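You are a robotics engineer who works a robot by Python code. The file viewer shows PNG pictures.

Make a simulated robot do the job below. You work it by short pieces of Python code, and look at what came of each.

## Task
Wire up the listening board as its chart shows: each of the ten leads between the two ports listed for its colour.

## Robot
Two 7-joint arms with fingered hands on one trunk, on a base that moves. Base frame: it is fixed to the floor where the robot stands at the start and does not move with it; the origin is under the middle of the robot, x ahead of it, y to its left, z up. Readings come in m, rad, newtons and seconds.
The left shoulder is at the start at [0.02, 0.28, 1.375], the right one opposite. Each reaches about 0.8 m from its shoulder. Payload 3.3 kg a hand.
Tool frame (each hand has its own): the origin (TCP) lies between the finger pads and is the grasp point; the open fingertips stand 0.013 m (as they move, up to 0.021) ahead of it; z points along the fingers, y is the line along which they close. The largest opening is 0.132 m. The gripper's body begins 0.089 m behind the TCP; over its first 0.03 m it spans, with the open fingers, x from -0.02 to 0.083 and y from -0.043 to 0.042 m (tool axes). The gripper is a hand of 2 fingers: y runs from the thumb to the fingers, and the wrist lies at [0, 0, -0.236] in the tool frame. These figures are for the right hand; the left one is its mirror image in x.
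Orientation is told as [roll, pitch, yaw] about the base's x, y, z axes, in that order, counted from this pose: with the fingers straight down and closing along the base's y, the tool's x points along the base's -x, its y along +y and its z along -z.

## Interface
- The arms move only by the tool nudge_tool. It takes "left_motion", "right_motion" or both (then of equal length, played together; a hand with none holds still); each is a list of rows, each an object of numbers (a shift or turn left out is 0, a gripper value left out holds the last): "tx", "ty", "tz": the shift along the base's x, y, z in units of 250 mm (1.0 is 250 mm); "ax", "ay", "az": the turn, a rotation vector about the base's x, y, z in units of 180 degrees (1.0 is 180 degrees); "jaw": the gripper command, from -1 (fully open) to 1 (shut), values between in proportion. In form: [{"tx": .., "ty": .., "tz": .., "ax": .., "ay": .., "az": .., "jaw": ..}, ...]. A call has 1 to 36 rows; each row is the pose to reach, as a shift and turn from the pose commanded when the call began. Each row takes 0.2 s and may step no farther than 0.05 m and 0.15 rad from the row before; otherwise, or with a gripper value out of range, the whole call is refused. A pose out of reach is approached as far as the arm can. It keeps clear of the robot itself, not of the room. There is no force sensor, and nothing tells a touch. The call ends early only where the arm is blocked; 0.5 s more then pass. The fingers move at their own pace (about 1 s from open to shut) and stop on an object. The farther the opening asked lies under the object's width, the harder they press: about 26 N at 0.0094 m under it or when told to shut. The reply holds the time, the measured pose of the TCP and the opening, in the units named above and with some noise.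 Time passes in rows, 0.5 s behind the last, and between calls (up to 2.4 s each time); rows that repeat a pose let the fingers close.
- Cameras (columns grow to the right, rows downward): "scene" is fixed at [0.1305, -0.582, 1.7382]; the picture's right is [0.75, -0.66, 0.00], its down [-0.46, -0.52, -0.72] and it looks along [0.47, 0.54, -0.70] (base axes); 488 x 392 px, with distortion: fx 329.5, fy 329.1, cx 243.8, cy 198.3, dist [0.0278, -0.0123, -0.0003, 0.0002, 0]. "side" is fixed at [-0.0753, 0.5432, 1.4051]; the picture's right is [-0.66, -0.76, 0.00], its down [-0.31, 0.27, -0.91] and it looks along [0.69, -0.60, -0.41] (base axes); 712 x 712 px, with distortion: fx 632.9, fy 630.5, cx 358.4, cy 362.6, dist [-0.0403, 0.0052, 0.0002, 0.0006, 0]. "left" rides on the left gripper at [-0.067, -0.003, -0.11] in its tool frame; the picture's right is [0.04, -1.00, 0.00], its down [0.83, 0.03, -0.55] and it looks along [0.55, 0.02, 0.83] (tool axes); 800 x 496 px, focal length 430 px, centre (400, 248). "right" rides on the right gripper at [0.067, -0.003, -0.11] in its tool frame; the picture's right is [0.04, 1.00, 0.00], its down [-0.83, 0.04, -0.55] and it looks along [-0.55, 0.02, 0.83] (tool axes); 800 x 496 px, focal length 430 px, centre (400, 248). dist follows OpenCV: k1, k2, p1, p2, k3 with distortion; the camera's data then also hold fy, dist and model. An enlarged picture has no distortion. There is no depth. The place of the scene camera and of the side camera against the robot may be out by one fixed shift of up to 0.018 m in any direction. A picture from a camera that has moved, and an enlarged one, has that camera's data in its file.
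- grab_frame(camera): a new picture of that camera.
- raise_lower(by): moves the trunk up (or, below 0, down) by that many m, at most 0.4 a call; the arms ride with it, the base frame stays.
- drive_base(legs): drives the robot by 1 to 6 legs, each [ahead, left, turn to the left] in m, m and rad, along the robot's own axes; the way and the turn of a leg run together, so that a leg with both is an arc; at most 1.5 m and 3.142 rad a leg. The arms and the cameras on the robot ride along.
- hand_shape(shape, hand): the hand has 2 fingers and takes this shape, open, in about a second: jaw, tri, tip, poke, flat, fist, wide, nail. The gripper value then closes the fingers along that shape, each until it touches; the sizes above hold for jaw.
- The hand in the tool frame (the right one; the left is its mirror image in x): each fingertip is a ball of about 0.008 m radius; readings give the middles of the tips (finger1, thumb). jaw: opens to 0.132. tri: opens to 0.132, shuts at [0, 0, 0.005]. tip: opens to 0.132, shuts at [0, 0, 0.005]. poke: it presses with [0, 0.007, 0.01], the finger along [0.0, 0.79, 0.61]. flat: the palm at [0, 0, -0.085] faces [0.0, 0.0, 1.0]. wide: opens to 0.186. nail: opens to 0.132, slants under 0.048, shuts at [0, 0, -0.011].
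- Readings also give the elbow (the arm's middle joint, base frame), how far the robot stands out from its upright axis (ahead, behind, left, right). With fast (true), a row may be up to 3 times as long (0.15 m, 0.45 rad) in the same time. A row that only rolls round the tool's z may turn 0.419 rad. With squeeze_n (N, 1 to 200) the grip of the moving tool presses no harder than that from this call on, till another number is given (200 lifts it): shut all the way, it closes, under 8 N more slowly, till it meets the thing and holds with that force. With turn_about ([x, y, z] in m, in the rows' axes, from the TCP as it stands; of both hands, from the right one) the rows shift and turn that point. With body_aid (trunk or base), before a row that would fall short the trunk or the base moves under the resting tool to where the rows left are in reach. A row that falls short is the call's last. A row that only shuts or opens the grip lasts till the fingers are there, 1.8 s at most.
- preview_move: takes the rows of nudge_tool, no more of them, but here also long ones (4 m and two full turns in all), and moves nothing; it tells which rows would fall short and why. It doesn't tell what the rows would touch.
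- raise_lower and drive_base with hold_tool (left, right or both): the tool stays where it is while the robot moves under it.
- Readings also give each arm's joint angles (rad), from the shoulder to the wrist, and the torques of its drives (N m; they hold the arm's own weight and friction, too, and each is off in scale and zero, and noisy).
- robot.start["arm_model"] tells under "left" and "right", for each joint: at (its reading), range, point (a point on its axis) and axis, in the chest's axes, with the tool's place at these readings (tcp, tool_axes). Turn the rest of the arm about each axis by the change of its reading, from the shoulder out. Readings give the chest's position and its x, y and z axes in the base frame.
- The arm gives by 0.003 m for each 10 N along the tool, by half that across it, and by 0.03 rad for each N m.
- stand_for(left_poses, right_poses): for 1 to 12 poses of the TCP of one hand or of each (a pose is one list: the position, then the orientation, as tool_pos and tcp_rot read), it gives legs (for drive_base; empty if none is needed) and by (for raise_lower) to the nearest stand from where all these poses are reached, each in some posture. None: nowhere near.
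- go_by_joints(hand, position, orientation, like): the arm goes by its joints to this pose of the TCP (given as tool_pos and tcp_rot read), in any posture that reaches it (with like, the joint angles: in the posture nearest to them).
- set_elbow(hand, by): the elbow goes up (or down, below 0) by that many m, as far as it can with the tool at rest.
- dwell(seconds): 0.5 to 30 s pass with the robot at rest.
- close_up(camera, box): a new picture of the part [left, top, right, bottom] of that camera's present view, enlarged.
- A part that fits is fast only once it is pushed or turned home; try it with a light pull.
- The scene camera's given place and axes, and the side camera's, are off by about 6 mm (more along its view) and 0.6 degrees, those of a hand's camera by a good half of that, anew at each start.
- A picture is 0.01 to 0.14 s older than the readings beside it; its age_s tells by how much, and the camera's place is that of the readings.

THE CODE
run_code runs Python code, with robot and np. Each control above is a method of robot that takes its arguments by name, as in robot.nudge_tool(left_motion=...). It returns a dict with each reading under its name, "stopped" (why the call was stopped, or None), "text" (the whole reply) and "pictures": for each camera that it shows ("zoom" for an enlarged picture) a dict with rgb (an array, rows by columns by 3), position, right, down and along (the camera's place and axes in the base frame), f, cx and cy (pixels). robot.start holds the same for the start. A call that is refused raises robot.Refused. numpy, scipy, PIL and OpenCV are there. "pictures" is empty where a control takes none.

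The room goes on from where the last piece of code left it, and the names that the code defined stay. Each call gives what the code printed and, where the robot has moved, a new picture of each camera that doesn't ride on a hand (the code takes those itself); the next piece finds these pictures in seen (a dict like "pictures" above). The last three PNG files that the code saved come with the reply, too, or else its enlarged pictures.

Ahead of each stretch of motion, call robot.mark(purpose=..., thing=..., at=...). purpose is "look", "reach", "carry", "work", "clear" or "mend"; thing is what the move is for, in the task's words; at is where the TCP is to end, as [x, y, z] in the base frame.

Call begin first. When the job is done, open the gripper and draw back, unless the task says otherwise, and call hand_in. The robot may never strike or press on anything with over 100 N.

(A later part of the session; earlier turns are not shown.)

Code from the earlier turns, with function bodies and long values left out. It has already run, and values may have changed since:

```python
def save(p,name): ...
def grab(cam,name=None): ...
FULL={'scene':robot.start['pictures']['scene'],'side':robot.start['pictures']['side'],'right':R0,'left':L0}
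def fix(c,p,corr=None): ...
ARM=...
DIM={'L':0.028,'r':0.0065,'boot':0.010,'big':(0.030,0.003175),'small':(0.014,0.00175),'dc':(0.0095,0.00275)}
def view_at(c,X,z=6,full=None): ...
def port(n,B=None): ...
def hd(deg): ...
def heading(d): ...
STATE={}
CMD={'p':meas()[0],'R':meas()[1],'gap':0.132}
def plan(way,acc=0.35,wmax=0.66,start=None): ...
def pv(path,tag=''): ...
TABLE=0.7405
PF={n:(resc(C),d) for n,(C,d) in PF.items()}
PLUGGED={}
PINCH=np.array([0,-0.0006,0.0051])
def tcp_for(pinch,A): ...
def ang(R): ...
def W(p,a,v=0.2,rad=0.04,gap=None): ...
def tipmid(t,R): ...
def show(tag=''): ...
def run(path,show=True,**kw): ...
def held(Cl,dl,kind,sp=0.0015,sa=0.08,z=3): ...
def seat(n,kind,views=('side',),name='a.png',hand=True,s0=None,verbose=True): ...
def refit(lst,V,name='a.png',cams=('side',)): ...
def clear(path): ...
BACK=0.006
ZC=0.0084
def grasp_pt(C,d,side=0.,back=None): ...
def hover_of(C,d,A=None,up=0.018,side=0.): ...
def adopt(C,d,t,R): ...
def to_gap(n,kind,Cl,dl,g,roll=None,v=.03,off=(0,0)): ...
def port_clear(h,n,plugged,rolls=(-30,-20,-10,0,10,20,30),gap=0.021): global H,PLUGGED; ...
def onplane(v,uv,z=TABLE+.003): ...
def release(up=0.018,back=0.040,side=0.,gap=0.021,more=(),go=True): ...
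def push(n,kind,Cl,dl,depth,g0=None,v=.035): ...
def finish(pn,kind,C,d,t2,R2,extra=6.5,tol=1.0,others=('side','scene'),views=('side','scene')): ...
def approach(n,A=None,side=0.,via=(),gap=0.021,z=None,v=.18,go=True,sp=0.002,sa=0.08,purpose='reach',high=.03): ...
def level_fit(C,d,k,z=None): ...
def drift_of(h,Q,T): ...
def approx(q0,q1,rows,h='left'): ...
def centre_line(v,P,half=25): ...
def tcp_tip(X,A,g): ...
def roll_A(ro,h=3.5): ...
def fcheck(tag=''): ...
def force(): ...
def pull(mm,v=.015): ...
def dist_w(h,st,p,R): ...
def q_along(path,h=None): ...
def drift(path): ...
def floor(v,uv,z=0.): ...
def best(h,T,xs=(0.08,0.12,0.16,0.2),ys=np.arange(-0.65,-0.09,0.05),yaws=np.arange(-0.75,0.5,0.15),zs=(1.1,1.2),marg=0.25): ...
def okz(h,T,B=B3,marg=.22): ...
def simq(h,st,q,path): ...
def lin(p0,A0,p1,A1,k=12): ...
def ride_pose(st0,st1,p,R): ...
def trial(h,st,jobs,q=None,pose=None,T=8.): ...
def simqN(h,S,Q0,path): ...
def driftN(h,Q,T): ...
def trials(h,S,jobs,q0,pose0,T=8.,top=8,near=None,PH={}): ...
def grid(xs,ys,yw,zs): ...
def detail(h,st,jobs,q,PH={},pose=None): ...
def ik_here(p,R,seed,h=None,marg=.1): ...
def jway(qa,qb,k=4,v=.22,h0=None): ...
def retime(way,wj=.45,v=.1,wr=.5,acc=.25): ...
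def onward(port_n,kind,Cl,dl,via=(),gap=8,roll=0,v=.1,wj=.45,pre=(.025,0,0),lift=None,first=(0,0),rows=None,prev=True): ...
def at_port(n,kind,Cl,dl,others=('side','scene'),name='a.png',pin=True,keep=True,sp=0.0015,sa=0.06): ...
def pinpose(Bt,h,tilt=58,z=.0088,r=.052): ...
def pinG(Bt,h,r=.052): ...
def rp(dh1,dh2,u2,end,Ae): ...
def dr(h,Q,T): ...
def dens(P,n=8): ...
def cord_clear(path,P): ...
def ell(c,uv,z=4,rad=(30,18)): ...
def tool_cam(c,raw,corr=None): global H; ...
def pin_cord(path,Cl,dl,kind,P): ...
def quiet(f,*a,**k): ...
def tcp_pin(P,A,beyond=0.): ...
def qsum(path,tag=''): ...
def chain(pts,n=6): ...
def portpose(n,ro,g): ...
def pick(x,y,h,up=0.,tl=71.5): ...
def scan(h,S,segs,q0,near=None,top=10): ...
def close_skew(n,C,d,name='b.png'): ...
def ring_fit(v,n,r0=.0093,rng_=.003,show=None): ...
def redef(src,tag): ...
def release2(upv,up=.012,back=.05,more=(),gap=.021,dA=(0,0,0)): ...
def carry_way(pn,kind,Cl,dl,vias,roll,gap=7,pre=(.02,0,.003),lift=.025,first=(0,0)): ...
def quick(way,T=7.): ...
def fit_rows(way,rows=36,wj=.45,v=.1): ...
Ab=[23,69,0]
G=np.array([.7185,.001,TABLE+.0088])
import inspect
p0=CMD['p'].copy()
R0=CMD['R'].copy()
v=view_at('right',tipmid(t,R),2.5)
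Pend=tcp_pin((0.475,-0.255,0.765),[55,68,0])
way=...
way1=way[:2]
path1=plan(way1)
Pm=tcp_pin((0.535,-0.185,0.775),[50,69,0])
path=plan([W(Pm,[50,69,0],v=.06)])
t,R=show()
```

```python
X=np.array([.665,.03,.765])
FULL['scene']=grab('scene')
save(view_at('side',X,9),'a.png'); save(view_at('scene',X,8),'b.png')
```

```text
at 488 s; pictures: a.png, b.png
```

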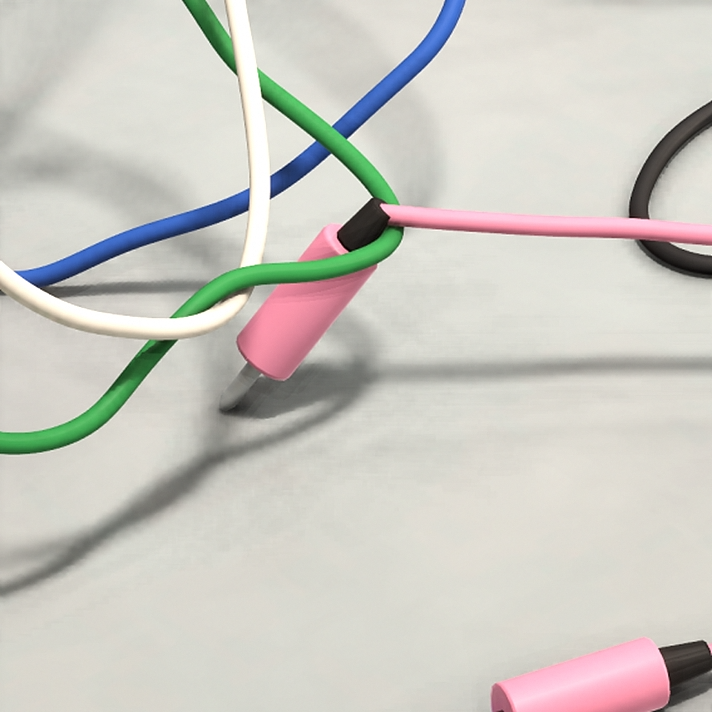

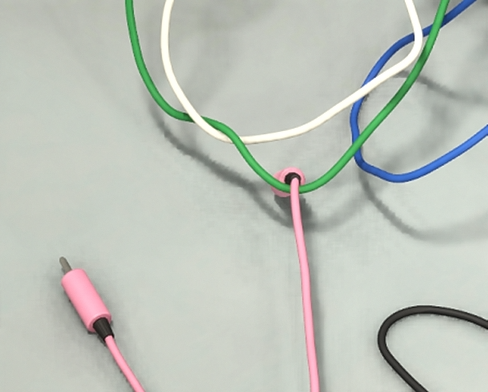

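```python
Pm=tcp_pin((0.505,-0.21,0.835),[52,69,0])
path=plan([W(Pm,[52,69,0],v=.06)]); pv(path)
run(path); t,R=show(); FULL['side']=grab('side'); save(view_at('side',np.array([.62,-.03,.77]),3.5),'b.png'); save(FULL['right'],'a.png')
```

```text
7 every row is in reach
t 489.6 rows 7 at [ 0.503 -0.216  0.837] [52.  69.   0.1] err [ 0.7 -1.9 -0. ] gap 0.0012 q [-0.6   0.74  0.34  2.34 -0.58 -0.1   2.36]
 pic [ 0.501 -0.217  0.836] [51.9 69.2  0.2] err [-1.1 -2.8 -0.5] tips [[7.3, 4.0], [-6.9, 4.2]]
at 490 s; pictures: scene, side, b.png, a.png
```

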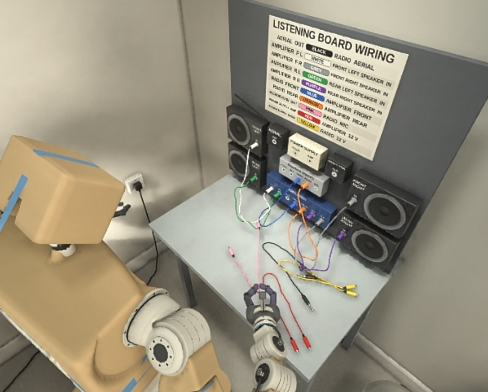

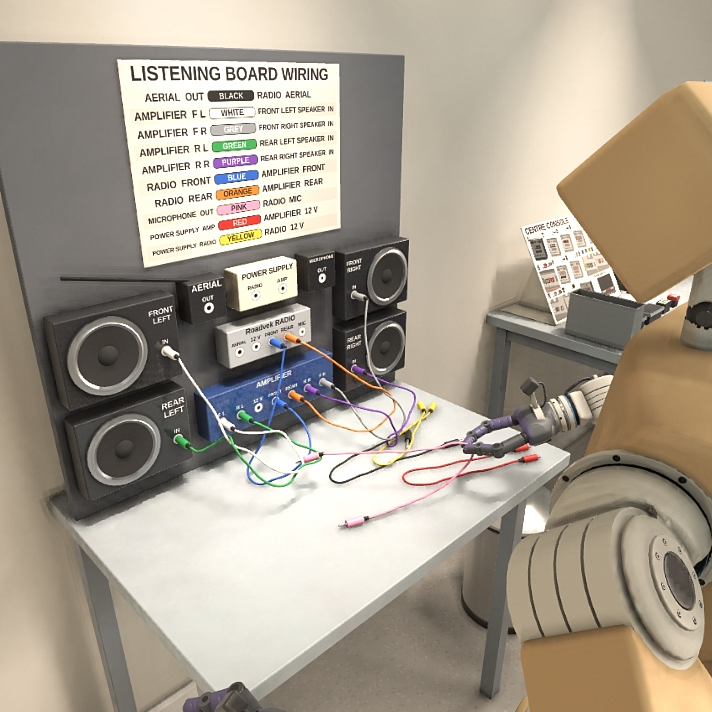

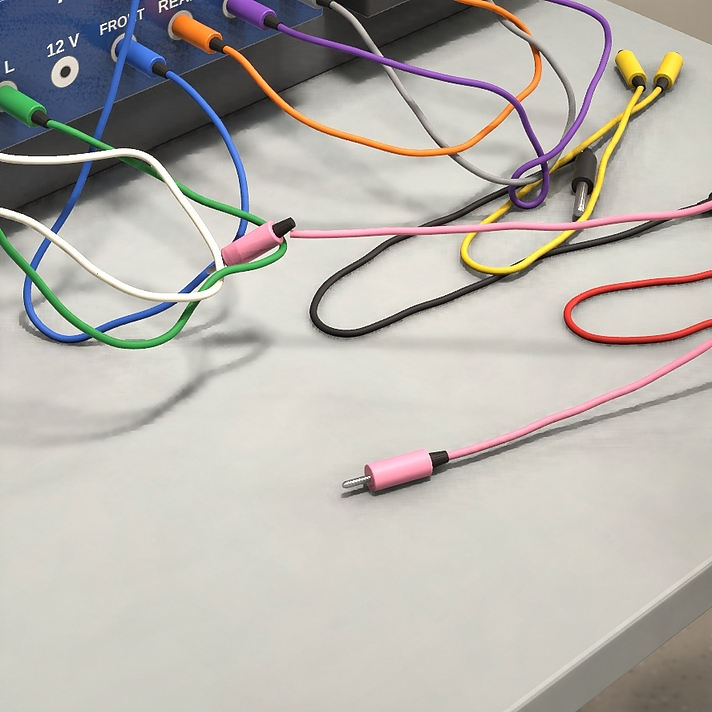

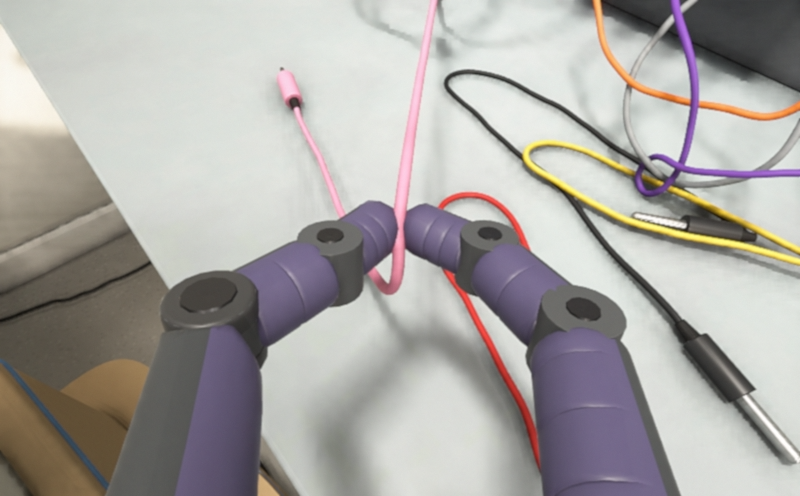

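```python
X=np.array([.645,.01,.80])
for c in ('side','scene'): FULL[c]=grab(c)
save(view_at('side',X,9),'a.png'); save(view_at('scene',X,8),'b.png')
```

```text
at 490 s; pictures: a.png, b.png
```

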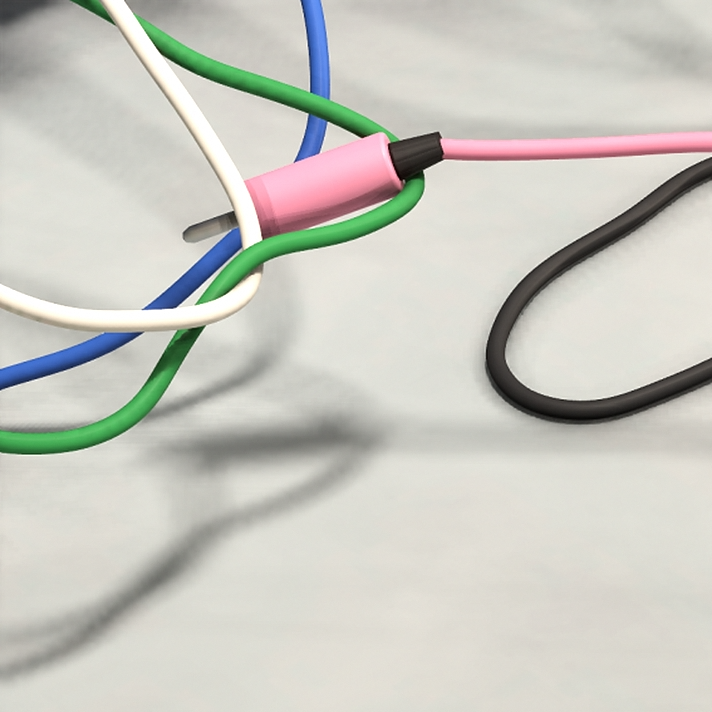

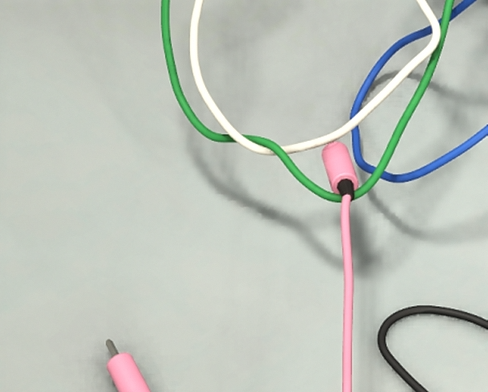

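```python
Pm=tcp_pin((0.483,-0.243,0.80),[54,68,0])
path=plan([W(Pm,[54,68,0],v=.04)]); pv(path)
run(path); t,R=show(); FULL['side']=grab('side'); save(view_at('side',np.array([.62,-.03,.77]),4),'b.png'); save(FULL['right'],'a.png')
```

```text
7 every row is in reach
t 492.7 rows 7 at [ 0.481 -0.249  0.803] [53.8 68.  -0.2] err [ 0.1 -1.6  0.7] gap 0.0011 q [-0.73  0.72  0.4   2.22 -0.58  0.08  2.22]
 pic [ 0.479 -0.249  0.802] [53.8 68.1 -0. ] err [-1.3 -1.7 -0.1] tips [[7.3, 4.0], [-6.9, 4.2]]
at 493 s; pictures: scene, side, b.png, a.png
```

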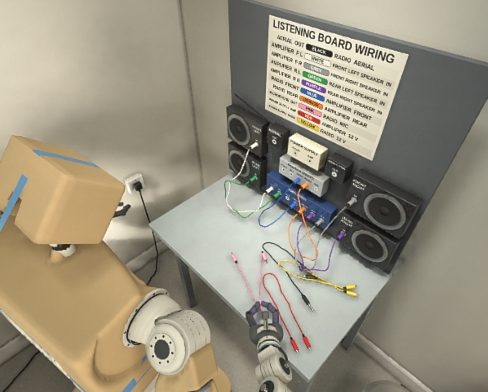

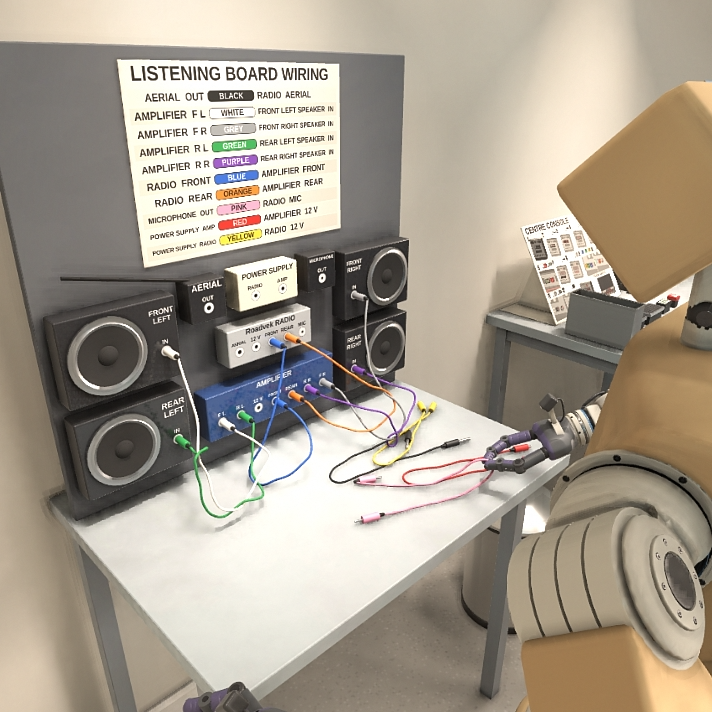

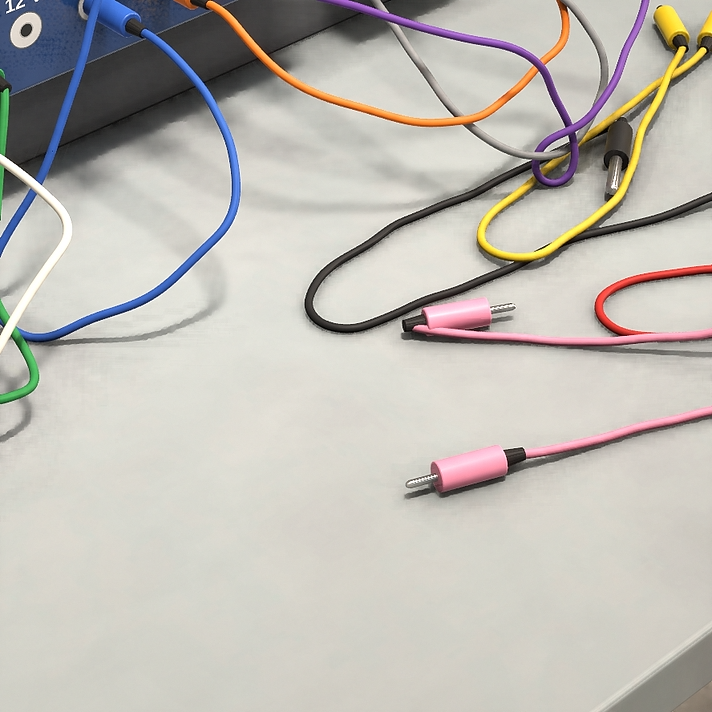

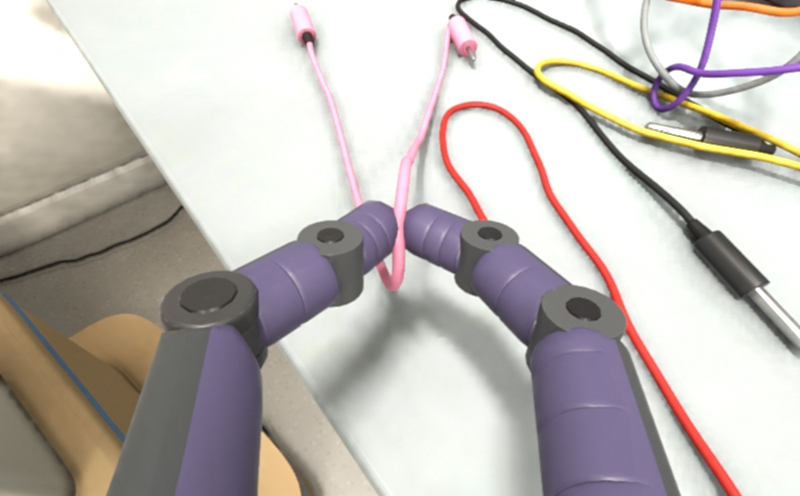

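```python
V=view_at('side',np.array([.62,-.03,.77]),4)
refit([('pink1',(456,314),(514,307)),('pink2',(470,469),(408,484))],V)
for nm,uv in dict(redb=(598,305),red2=(640,335),red3=(660,275),blackb=(308,305),bl2=(400,312),bl3=(350,331),yel=(480,243),yel2=(520,259)).items(): print(nm,onplane(V,uv).round(3))
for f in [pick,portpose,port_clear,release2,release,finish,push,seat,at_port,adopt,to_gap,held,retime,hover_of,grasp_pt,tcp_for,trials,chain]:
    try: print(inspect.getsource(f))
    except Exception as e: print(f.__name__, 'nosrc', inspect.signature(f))
print(ARM['right']['rng'],ARM['left']['rng'])
```

```text
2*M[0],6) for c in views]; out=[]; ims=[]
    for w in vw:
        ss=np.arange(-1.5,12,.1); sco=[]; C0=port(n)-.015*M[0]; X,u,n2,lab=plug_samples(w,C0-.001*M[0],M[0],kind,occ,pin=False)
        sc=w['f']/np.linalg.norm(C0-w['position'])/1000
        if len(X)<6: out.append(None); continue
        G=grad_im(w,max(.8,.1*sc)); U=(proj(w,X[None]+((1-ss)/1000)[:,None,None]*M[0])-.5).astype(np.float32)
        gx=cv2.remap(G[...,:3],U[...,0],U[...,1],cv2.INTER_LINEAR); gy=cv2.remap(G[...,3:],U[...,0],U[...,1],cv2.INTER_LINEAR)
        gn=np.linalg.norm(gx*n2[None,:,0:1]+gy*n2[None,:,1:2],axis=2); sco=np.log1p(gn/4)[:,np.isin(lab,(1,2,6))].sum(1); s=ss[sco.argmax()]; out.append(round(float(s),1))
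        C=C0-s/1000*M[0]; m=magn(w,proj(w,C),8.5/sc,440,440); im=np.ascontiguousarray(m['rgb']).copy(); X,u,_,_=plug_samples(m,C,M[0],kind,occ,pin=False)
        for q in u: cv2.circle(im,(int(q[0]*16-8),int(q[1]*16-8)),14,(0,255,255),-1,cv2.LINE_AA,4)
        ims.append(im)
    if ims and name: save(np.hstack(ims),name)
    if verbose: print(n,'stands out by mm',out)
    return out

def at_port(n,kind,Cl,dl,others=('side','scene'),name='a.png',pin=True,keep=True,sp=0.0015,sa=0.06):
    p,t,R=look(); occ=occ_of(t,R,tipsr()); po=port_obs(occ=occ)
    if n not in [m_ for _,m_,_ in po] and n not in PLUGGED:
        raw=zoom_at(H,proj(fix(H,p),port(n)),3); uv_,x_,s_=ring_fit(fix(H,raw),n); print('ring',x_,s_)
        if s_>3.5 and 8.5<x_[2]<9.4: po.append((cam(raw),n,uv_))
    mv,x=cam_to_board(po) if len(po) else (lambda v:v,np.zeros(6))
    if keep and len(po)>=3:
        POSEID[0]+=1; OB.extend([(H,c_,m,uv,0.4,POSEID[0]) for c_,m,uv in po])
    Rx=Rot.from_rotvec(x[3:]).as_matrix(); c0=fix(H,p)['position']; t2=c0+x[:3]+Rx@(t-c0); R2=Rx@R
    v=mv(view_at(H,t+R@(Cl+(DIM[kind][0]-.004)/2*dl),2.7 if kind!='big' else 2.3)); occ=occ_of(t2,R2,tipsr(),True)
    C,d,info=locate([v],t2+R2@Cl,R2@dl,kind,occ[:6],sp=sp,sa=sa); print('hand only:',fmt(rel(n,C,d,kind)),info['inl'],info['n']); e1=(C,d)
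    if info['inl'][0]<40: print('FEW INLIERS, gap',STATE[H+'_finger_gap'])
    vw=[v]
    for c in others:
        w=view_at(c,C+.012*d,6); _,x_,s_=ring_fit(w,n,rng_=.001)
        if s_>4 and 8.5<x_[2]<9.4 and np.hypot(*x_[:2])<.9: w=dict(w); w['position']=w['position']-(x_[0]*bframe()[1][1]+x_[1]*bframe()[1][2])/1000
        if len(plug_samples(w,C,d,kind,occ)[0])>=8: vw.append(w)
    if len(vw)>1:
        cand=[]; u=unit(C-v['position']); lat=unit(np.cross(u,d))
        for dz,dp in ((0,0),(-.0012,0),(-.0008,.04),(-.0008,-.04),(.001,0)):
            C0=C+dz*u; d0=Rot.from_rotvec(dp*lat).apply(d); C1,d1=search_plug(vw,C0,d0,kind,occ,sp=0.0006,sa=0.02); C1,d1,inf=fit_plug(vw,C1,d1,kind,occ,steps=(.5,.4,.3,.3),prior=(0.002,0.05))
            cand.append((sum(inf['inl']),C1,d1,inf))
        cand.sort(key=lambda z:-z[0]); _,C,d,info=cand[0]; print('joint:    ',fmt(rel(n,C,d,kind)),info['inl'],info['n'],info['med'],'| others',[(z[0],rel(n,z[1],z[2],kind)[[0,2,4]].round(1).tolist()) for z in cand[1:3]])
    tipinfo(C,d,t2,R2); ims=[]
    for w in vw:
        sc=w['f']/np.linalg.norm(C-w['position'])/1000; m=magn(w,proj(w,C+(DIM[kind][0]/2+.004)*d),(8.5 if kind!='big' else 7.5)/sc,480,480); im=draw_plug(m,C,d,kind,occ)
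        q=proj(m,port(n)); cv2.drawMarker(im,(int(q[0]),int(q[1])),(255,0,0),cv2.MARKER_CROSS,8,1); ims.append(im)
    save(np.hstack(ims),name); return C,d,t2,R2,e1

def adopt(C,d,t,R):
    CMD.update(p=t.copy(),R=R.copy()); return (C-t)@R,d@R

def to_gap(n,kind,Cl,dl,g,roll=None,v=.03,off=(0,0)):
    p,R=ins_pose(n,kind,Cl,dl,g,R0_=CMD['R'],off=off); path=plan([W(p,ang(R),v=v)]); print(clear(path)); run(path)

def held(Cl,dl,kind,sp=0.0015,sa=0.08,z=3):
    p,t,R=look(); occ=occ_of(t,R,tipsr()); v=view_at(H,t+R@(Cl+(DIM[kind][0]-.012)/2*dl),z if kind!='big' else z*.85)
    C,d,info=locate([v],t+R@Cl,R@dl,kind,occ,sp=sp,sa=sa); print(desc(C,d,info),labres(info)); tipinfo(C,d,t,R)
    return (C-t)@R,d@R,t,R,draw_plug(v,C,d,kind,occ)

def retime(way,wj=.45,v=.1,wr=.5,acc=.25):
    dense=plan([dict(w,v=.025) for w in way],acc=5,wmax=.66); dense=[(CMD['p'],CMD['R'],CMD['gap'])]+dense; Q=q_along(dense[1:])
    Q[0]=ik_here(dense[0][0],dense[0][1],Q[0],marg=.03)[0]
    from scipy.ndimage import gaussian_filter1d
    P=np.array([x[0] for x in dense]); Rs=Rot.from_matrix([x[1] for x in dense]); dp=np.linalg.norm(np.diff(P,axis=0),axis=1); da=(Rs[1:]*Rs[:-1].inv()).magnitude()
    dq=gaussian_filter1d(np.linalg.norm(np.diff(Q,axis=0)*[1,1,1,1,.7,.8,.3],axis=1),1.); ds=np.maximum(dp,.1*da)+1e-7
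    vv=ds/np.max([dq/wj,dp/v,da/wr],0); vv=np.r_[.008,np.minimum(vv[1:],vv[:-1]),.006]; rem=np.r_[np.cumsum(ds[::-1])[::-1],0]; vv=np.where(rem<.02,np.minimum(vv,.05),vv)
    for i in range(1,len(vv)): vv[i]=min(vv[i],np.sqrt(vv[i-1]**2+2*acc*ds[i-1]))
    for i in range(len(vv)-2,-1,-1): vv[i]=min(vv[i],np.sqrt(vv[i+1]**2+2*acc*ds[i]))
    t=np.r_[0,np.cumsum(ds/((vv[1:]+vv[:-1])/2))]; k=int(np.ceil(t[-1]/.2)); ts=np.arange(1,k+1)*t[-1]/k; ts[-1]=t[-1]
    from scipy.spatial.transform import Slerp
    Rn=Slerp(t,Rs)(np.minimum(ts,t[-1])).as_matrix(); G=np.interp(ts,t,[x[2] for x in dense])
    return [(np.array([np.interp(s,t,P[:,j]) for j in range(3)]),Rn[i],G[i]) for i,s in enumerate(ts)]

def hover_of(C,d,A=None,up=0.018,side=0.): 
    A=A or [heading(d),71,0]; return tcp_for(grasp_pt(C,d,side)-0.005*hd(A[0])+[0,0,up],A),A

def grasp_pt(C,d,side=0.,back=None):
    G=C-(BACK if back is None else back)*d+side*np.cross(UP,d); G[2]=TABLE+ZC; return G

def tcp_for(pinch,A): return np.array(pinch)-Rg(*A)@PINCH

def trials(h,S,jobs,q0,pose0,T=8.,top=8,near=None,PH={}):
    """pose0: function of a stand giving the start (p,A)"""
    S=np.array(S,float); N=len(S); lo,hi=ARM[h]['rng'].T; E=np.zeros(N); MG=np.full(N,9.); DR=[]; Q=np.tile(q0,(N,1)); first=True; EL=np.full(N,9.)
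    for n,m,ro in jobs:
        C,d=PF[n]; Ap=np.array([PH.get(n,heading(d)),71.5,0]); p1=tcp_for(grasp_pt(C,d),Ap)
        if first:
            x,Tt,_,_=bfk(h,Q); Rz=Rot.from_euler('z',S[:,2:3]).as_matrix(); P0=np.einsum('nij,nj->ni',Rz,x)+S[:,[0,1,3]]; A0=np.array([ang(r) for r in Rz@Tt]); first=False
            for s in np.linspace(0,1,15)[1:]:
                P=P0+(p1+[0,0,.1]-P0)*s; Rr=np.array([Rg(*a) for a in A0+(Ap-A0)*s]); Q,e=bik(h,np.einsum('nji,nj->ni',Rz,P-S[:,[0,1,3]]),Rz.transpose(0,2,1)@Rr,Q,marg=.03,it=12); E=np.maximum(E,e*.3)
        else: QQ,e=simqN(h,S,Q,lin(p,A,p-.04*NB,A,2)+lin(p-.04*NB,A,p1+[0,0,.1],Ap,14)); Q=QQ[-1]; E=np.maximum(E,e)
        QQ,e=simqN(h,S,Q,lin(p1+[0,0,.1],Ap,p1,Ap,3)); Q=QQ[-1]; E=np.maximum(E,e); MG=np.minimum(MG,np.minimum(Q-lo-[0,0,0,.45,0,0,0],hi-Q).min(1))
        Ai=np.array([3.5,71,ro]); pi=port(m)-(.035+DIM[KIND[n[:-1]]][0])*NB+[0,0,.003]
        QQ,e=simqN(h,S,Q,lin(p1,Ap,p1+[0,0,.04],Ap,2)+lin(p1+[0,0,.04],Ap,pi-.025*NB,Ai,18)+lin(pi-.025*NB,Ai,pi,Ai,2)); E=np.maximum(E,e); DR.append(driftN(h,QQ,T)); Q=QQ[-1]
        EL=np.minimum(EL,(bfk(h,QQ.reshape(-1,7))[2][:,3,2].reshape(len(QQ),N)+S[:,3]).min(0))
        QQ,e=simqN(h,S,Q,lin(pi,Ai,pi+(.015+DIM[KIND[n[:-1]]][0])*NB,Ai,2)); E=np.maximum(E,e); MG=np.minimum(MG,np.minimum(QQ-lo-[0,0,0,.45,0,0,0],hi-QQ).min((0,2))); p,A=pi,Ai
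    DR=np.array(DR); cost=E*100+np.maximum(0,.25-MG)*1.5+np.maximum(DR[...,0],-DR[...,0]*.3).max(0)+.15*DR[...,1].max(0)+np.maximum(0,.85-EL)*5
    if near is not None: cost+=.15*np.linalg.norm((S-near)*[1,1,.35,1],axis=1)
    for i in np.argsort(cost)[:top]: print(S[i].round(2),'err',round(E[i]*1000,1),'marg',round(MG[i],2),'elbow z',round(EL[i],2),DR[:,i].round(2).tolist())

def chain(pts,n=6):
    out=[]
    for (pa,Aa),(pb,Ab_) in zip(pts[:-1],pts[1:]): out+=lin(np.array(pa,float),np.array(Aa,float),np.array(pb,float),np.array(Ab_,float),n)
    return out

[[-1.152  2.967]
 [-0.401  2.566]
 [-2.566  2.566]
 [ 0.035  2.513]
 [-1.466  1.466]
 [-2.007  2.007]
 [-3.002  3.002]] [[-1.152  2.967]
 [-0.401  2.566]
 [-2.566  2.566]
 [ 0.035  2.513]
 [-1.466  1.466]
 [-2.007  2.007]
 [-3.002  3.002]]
at 493 s; pictures: a.png
```

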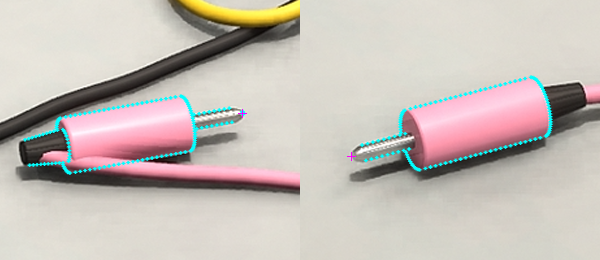

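```python
for n in ('pink1','pink2'): print(n,PF[n][0].round(3),round(heading(PF[n][1]),1))
for nm,uv in dict(redb=(598,305),red2=(640,335),red3=(660,275),blackb=(308,305),bl2=(400,312),bl3=(350,331),yel=(480,243),yel2=(520,259)).items(): print(nm,onplane(V,uv).round(3))
print(BACK,ZC,PINCH,DIM)
```

```text
pink1 [ 0.638 -0.103  0.746] -112.6
pink2 [ 0.553 -0.035  0.746] 72.3
redb [ 0.607 -0.163  0.742]
red2 [ 0.577 -0.161  0.742]
red3 [ 0.605 -0.202  0.742]
blackb [ 0.694 -0.06   0.742]
bl2 [ 0.662 -0.089  0.742]
bl3 [ 0.665 -0.062  0.742]
yel [ 0.681 -0.156  0.742]
yel2 [ 0.658 -0.161  0.742]
0.006 0.0084 [ 0.    -0.001  0.005] {'L': 0.03, 'r': 0.00642, 'boot': 0.01, 'big': (0.03, 0.003175), 'small': (0.014, 0.00168), 'dc': (0.009, 0.00275), 'bev': 0.0003, 'fil': 0.0005, 'b0': 0.00385, 'b1': 0.00285, 'tipr': 0.75, 'dtip': 0.0}
at 493 s; pictures: none, as the robot has not moved
```

```python
print(STATE['right_joint angles'],[ (k,STATE[k]) for k in STATE if 'chest' in k or 'stands' in k or 'elbow' in k])
for P,A in [((.365,-.215,.80),[55,68,0]),((.365,-.215,.78),[70,70,0]),((.37,-.23,.78),[80,70,0]),((.385,-.26,.78),[65,70,0]),((.40,-.28,.79),[60,70,0])]:
    path=plan([W(tcp_pin(P,A),A,v=.06)]); print(P,A,round(np.linalg.norm(np.array(P)-[.648,-.08,.745]),3),clear(path)); qsum(path); pv(path)
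```

```text
[-0.733, 0.721, 0.4, 2.225, -0.585, 0.077, 2.217] [('left_elbow', [-0.1241, 0.3643, 0.9279]), ('right_elbow', [0.1247, -0.5415, 0.9493]), ('stands out', [0.393, 0.298, 0.532, 0.55]), ('chest position', [0.1035, -0.0481, 1.1207]), ('chest axes', [[0.9628, 0.265, -0.052], [-0.2654, 0.9641, 0.0002], [0.0502, 0.0136, 0.9986]])]
(0.365, -0.215, 0.8) [55, 68, 0] 0.318 {'board': (352.6, 'F0', 0), 'table': (52.2, 'T0', 0), 'plugs': (315.8, 'F0', 'S_RR', 0)}
 11 err 0.4 min [-1.08  0.48  0.37  2.22 -0.58  0.06  1.93] max [-0.73  0.72  0.4   2.43 -0.54  0.09  2.22] end [-1.08  0.48  0.37  2.43 -0.54  0.09  1.93]
 11 every row is in reach
(0.365, -0.215, 0.78) [70, 70, 0] 0.315 {'board': (352.1, 'F0', 0), 'table': (32.2, 'T0', 10), 'plugs': (315.4, 'F0', 'S_RR', 0)}
 11 err 0.2 min [-0.93  0.71  0.34  2.21 -0.65  0.08  1.93] max [-0.73  0.72  0.4   2.23 -0.58  0.3   2.22] end [-0.93  0.71  0.34  2.22 -0.65  0.3   1.93]
 11 every row is in reach
(0.37, -0.23, 0.78) [80, 70, 0] 0.318 {'board': (350.3, 'F0', 0), 'table': (32.2, 'T0', 12), 'plugs': (313.6, 'F0', 'S_RR', 0)}
 13 err 0.2 min [-0.83  0.72  0.33  2.1  -0.74  0.08  1.93] max [-0.72  0.89  0.4   2.22 -0.58  0.46  2.22] end [-0.83  0.89  0.33  2.1  -0.74  0.46  1.93]
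 13 every row is in reach
(0.385, -0.26, 0.78) [65, 70, 0] 0.321 {'board': (351.6, 'F0', 0), 'table': (32.2, 'T0', 9), 'plugs': (314.9, 'F0', 'S_RR', 0)}
 10 err 0.3 min [-0.99  0.71  0.39  2.15 -0.64  0.08  1.95] max [-0.73  0.72  0.46  2.22 -0.58  0.41  2.22] end [-0.99  0.71  0.46  2.15 -0.64  0.41  1.95]
 10 every row is in reach
(0.4, -0.28, 0.79) [60, 70, 0] 0.322 {'board': (351.5, 'F0', 0), 'table': (42.2, 'T0', 8), 'plugs': (314.7, 'F0', 'S_RR', 0)}
 9 err 0.3 min [-1.03  0.67  0.39  2.16 -0.61  0.08  2.01] max [-0.73  0.72  0.54  2.22 -0.58  0.4   2.22] end [-1.03  0.67  0.54  2.16 -0.61  0.4   2.01]
 9 every row is in reach
at 493 s; pictures: scene, side
```

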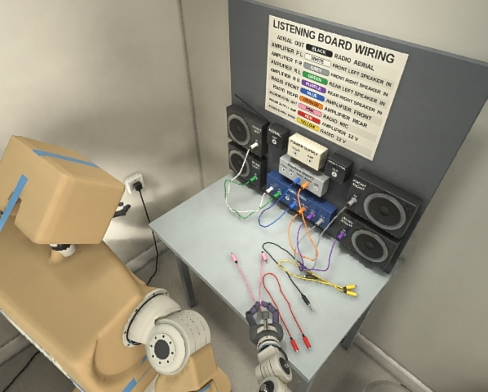

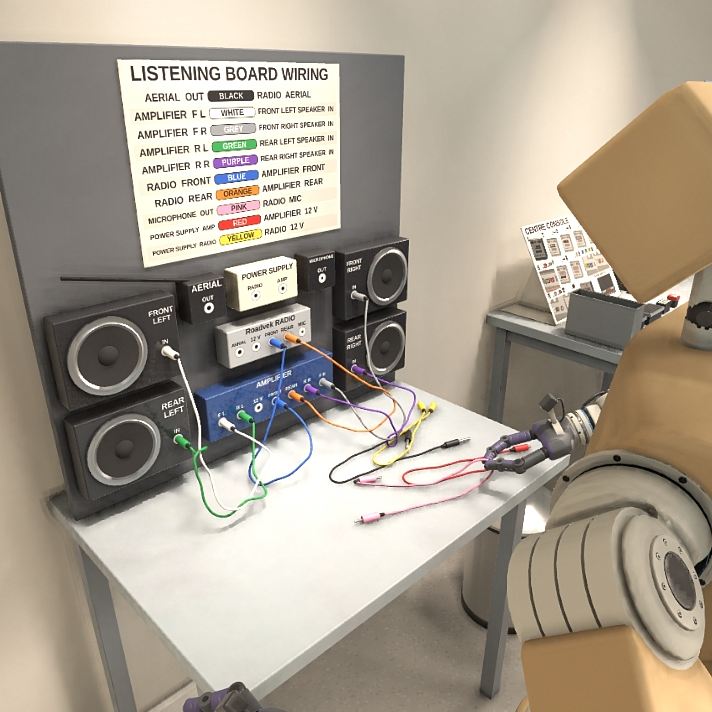

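```python
A=[62,70,0]; Pm=tcp_pin((.372,-.235,.78),A)
path=plan([W(Pm,A,v=.06)]); pv(path)
robot.mark(purpose='work',thing='pink lead, drawn clear and straight',at=[float(x) for x in Pm])
run(path); t,R=show(); FULL['side']=grab('side'); V=view_at('side',np.array([.55,-.1,.75]),4); save(V,'b.png'); save(FULL['right'],'a.png')
```

```text
11 every row is in reach
t 496.0 rows 11 at [ 0.37  -0.242  0.782] [62.1 70.   0.1] err [-0.5 -2.3  0.4] gap 0.0011 q [-1.03  0.61  0.41  2.24 -0.61  0.31  1.92]
 pic [ 0.368 -0.241  0.782] [62.3 70.   0.2] err [-2.1 -1.3 -0. ] tips [[7.3, 4.0], [-6.9, 4.2]]
at 496 s; pictures: scene, side, b.png, a.png
```

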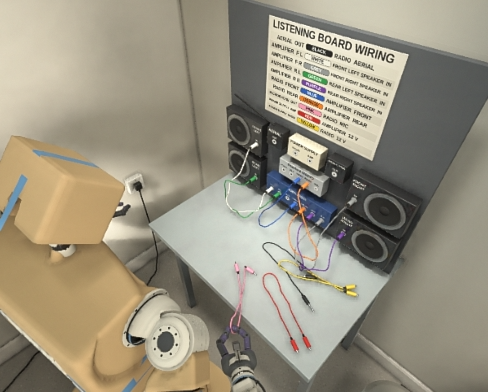

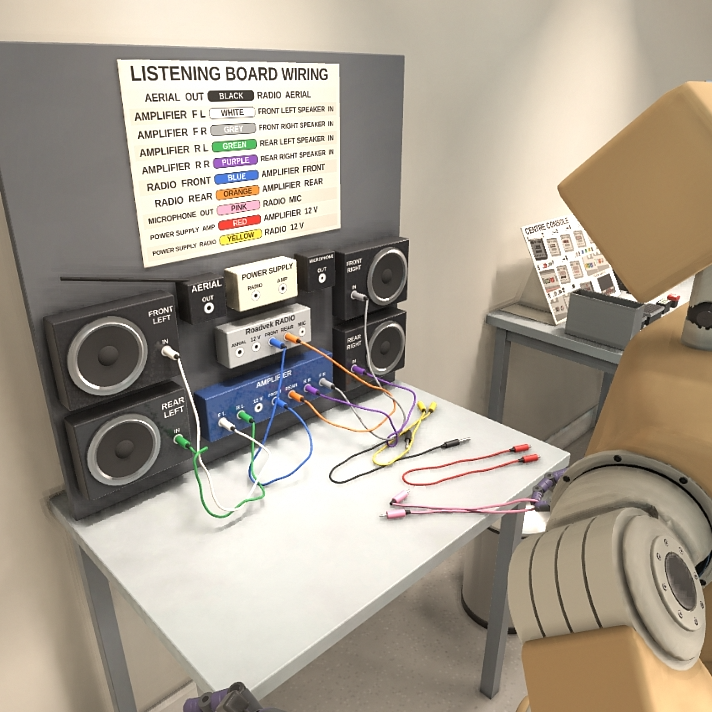

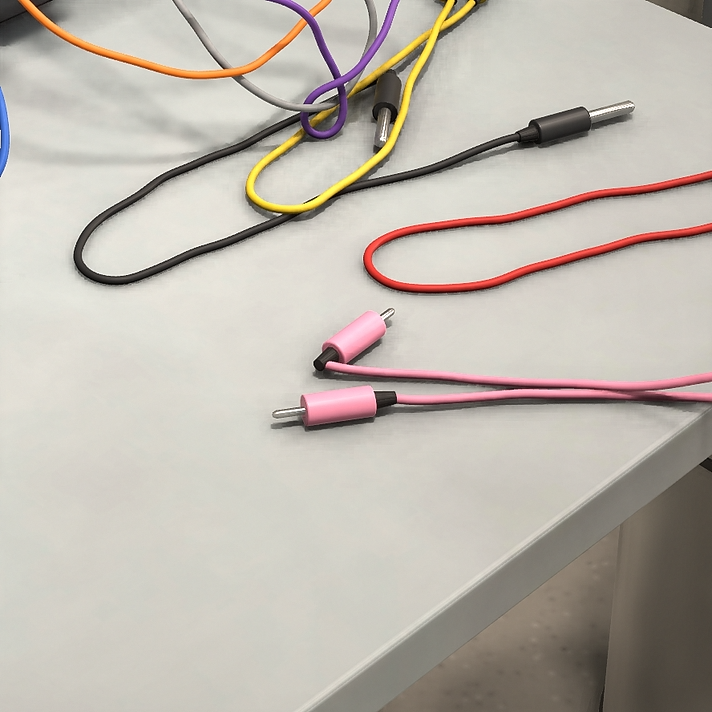

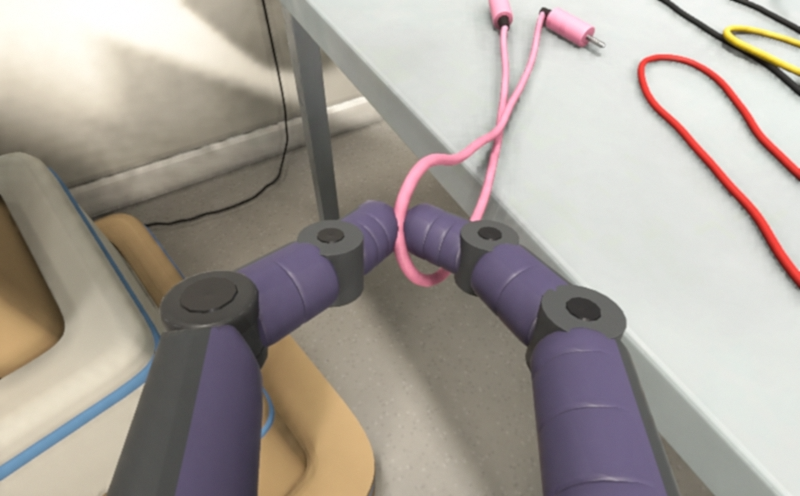

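```python
refit([('pink1',(357,337),(392,311)),('pink2',(339,406),(274,414))],V,name='c.png')
vr=fix('right',FULL['right']); print('edge',[onplane(vr,uv,TABLE).round(3) for uv in [(400,103),(500,193),(650,325),(790,450)]])
A=[62,69,0]; Pm=tcp_pin((.44,-.28,.764),A)
path=plan([W(Pm,A,v=.08)]); path+=[(path[-1][0],path[-1][1],0.04)]*2; print(clear(path)); pv(path)
robot.mark(purpose='carry',thing='pink lead, laid down on the table',at=[float(x) for x in Pm])
run(path,squeeze_n=26); t,R=show(); FULL['side']=grab('side'); V=view_at('side',np.array([.52,-.16,.75]),4); save(V,'b.png'); save(FULL['right'],'a.png')
```

```text
pink1 C [ 0.562 -0.111  0.746] head -81.5 pitch -0.1 inl [100]/[106] med [0.023] off face 0.288
pink2 C [ 0.533 -0.073  0.746] head 62.2 pitch 0.1 inl [78]/[92] med [0.06] off face 0.314
edge [array([ 0.427, -0.128,  0.74 ]), array([ 0.439, -0.209,  0.74 ]), array([ 0.451, -0.29 ,  0.74 ]), array([ 0.458, -0.343,  0.74 ])]
{'board': (381.3, 'F0', 7), 'table': (16.2, 'T0', 6), 'plugs': (350.4, 'F0', 'S_RR', 7)}
 9 every row is in reach
t 498.6 rows 9 at [ 0.439 -0.285  0.765] [61.8 69.1 -0.1] err [ 0.9 -0.7 -0.3] gap 0.0403 q [-0.84  0.76  0.42  2.01 -0.64  0.4   2.01]
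 pic [ 0.439 -0.284  0.765] [61.8 69.   0. ] err [ 0.4  0.  -0.3] tips [[28.1, 5.0], [-28.9, 5.3]]
at 499 s; pictures: scene, side, c.png, b.png, a.png
```

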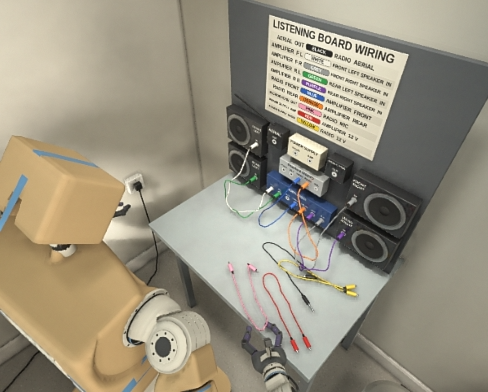

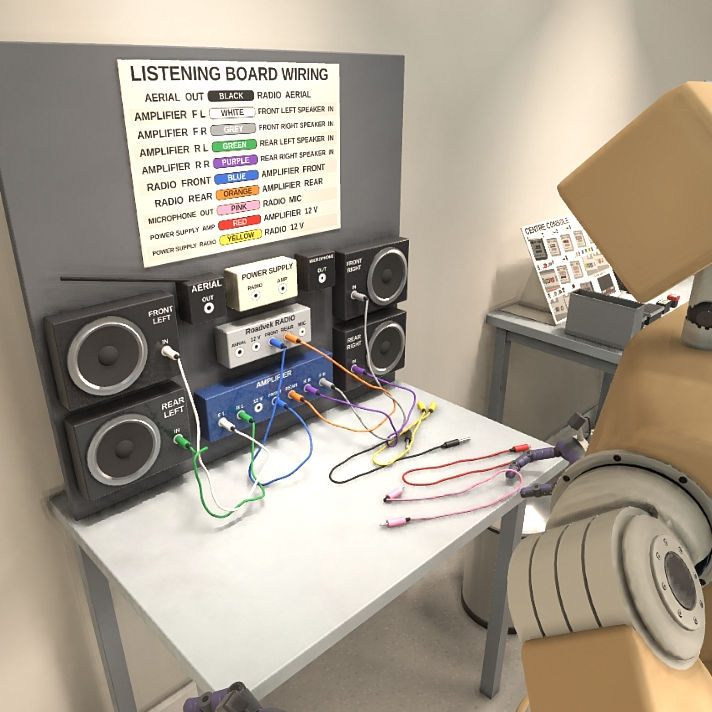

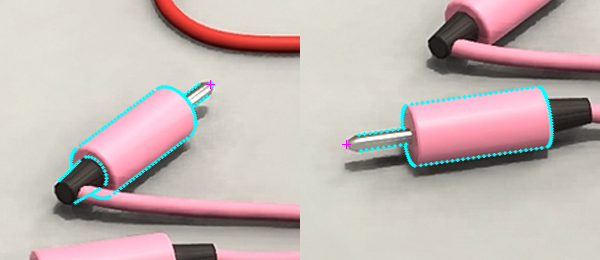

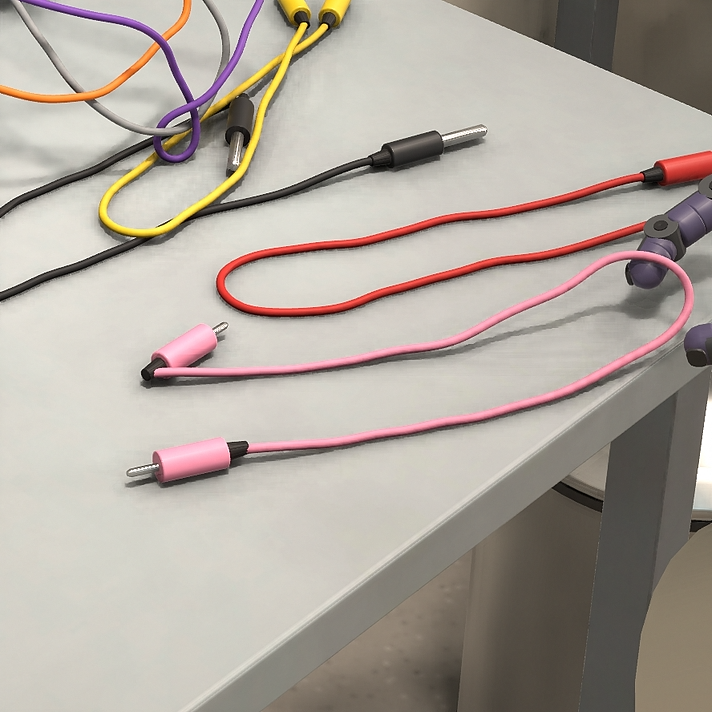

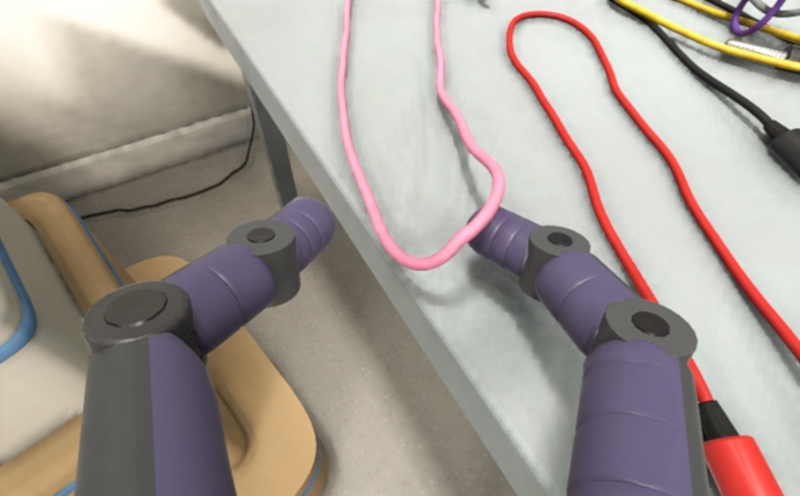

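```python
refit([('pink1',(188,346),(226,326)),('pink2',(192,460),(128,473))],V,name='c.png')
print(port_clear('right','R_MIC',list(PLUGGED),rolls=(0,10,15,20,25,30,40)))
print(port('R_MIC'),port('MIC'))
C,d=PF['pink2']
via=[W(CMD['p']-.022*hd(75)+[0,0,.002],[62,69,0],v=.08,rad=.008,gap=.04),W(CMD['p']-.022*hd(75)+[0,0,.05],[62,70,0],v=.15,rad=.025,gap=.04)]
for h in (heading(d),heading(d)-15):
    path=approach('pink2',A=[h,71.5,0],via=via,go=False); qsum(path)
```

```text
pink1 C [ 0.574 -0.109  0.746] head -85.6 pitch -0.2 inl [90]/[98] med [0.025] off face 0.275
pink2 C [ 0.517 -0.062  0.746] head 68.1 pitch -0.0 inl [23]/[23] med [0.005] off face 0.329
[(0, (-1.5, 'T0')), (10, (1.5, 'T0')), (15, (3.3, 'T0')), (20, (5.3, 'T0')), (25, (7.3, 'T0')), (30, (9.1, 'T0')), (40, (12.2, 'T0'))]
[ 0.851 -0.122  0.967] [ 0.854 -0.175  1.063]
{'board': (299.8, 'F1', 10), 'table': (16.8, 'T0', 0), 'plugs': (261.9, 'F1', 'A_RR', 9)} [(15.8, 'F0', 'pink1', 12), (35.5, 'F1', 'red1', 0)]
 13 every row is in reach
 12 err 0.2 min [-0.96  0.57 -0.24  1.91 -0.68 -0.12  2.01] max [-0.04  0.81  0.6   2.18 -0.63  0.47  2.2 ] end [-0.04  0.57 -0.24  1.91 -0.66 -0.09  2.05]
{'board': (310.4, 'F0', 10), 'table': (16.8, 'T0', 0), 'plugs': (272.9, 'F0', 'A_REAR', 9)} [(23.7, 'F0', 'pink1', 12), (35.5, 'F1', 'red1', 0)]
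 13 every row is in reach
 12 err 0.1 min [-0.96  0.34 -0.17  1.99 -0.67 -0.38  1.88] max [-0.25  0.78  0.6   2.26 -0.47  0.47  2.18] end [-0.25  0.34 -0.17  2.06 -0.47 -0.32  1.88]
at 504 s; pictures: scene, side, c.png
```

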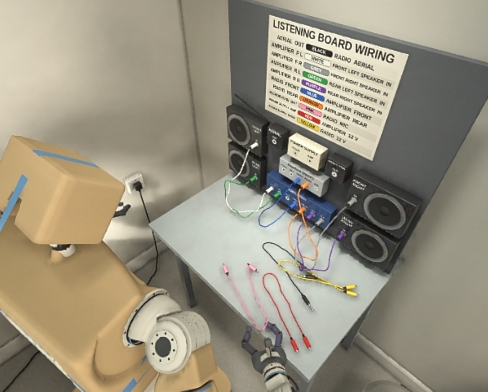

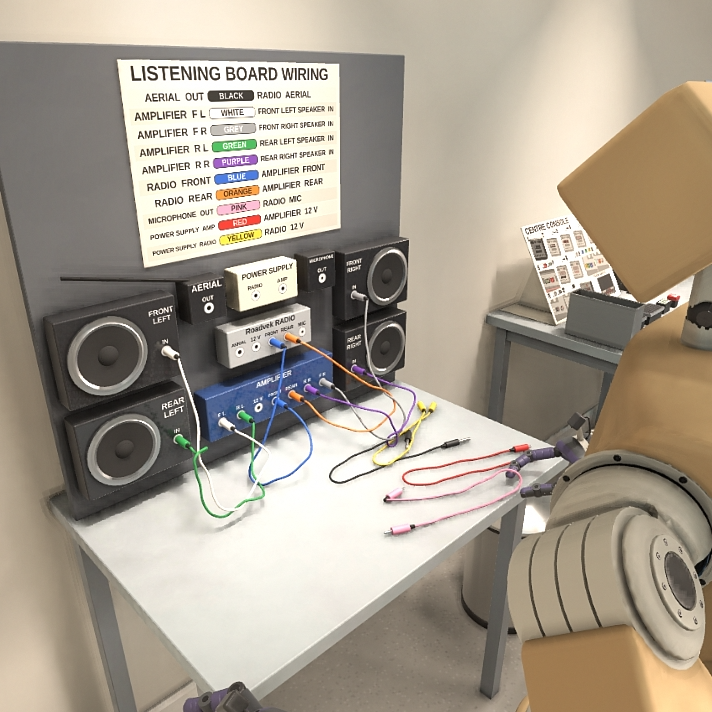

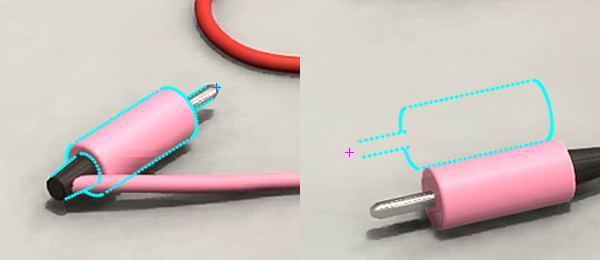

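```python
for c in ('side','right'): FULL[c]=grab(c)
V=view_at('side',np.array([.52,-.16,.75]),4); save(V,'b.png'); save(FULL['right'],'a.png')
```

```text
at 504 s; pictures: b.png, a.png
```

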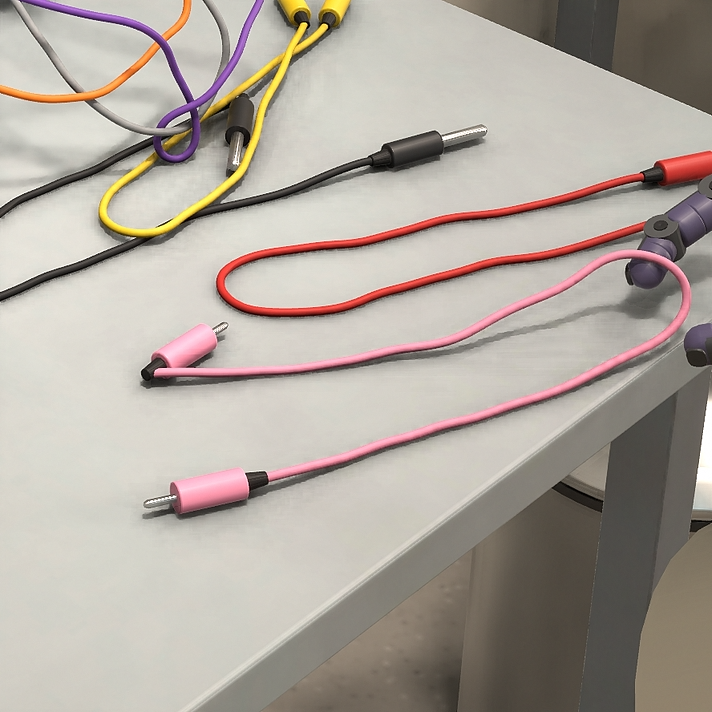

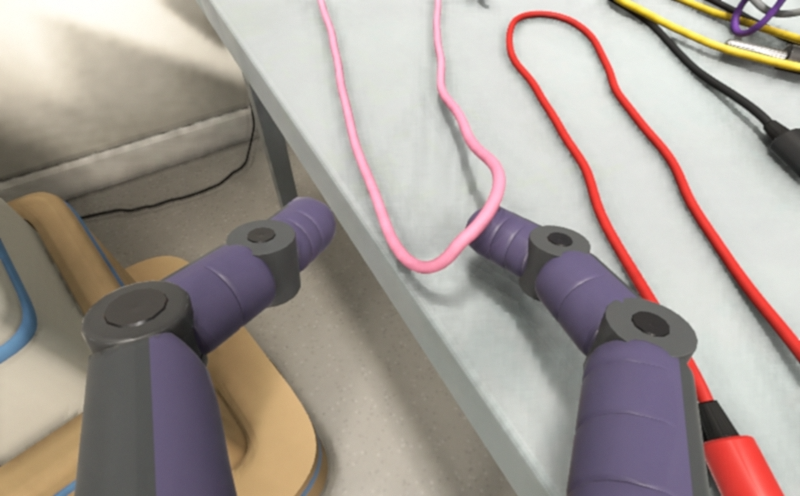

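```python
refit([('pink2',(210,492),(145,503))],V,name='c.png')
C,d=PF['pink2']; A=[heading(d)-8,71.5,0]; ph,A=hover_of(C,d,A,up=.035)
way=[W(CMD['p']-.022*hd(75)+[0,0,.002],[62,69,0],v=.08,rad=.008,gap=.04),W(CMD['p']-.02*hd(75)+[0,0,.05],[62,70,0],v=.15,rad=.025,gap=.04),W(ph+[0,0,.012]-.02*hd(A[0]),A,v=.15,rad=.02,gap=.023),W(ph,A,v=.08)]
path=plan(way); print(clear(path)); 
if pv(path):
    robot.mark(purpose='reach',thing='pink lead, plug',at=[float(x) for x in tcp_for(grasp_pt(C,d),A)]); run(path); t,R=show()
    FULL['side']=grab('side'); V=view_at('side',np.array([.52,-.12,.75]),4); save(V,'b.png'); save(FULL['right'],'a.png')
```

```text
pink2 C [ 0.499 -0.051  0.746] head 68.3 pitch 0.2 inl [79]/[92] med [0.033] off face 0.347
{'board': (321.5, 'F0', 12), 'table': (16.7, 'T0', 0), 'plugs': (283.7, 'F0', 'A_REAR', 12)}
 13 every row is in reach
t 507.5 rows 13 at [ 0.491 -0.067  0.785] [60.2 71.   0. ] err [-1.  -0.5  0.4] gap 0.0223 q [-0.21  0.42 -0.16  2.12 -0.61 -0.31  2.  ]
 pic [ 0.491 -0.067  0.783] [60.4 71.1  0.1] err [-1.2 -0.6 -1.2] tips [[18.9, 4.6], [-20.5, 4.5]]
at 508 s; pictures: scene, side, c.png, b.png, a.png
```

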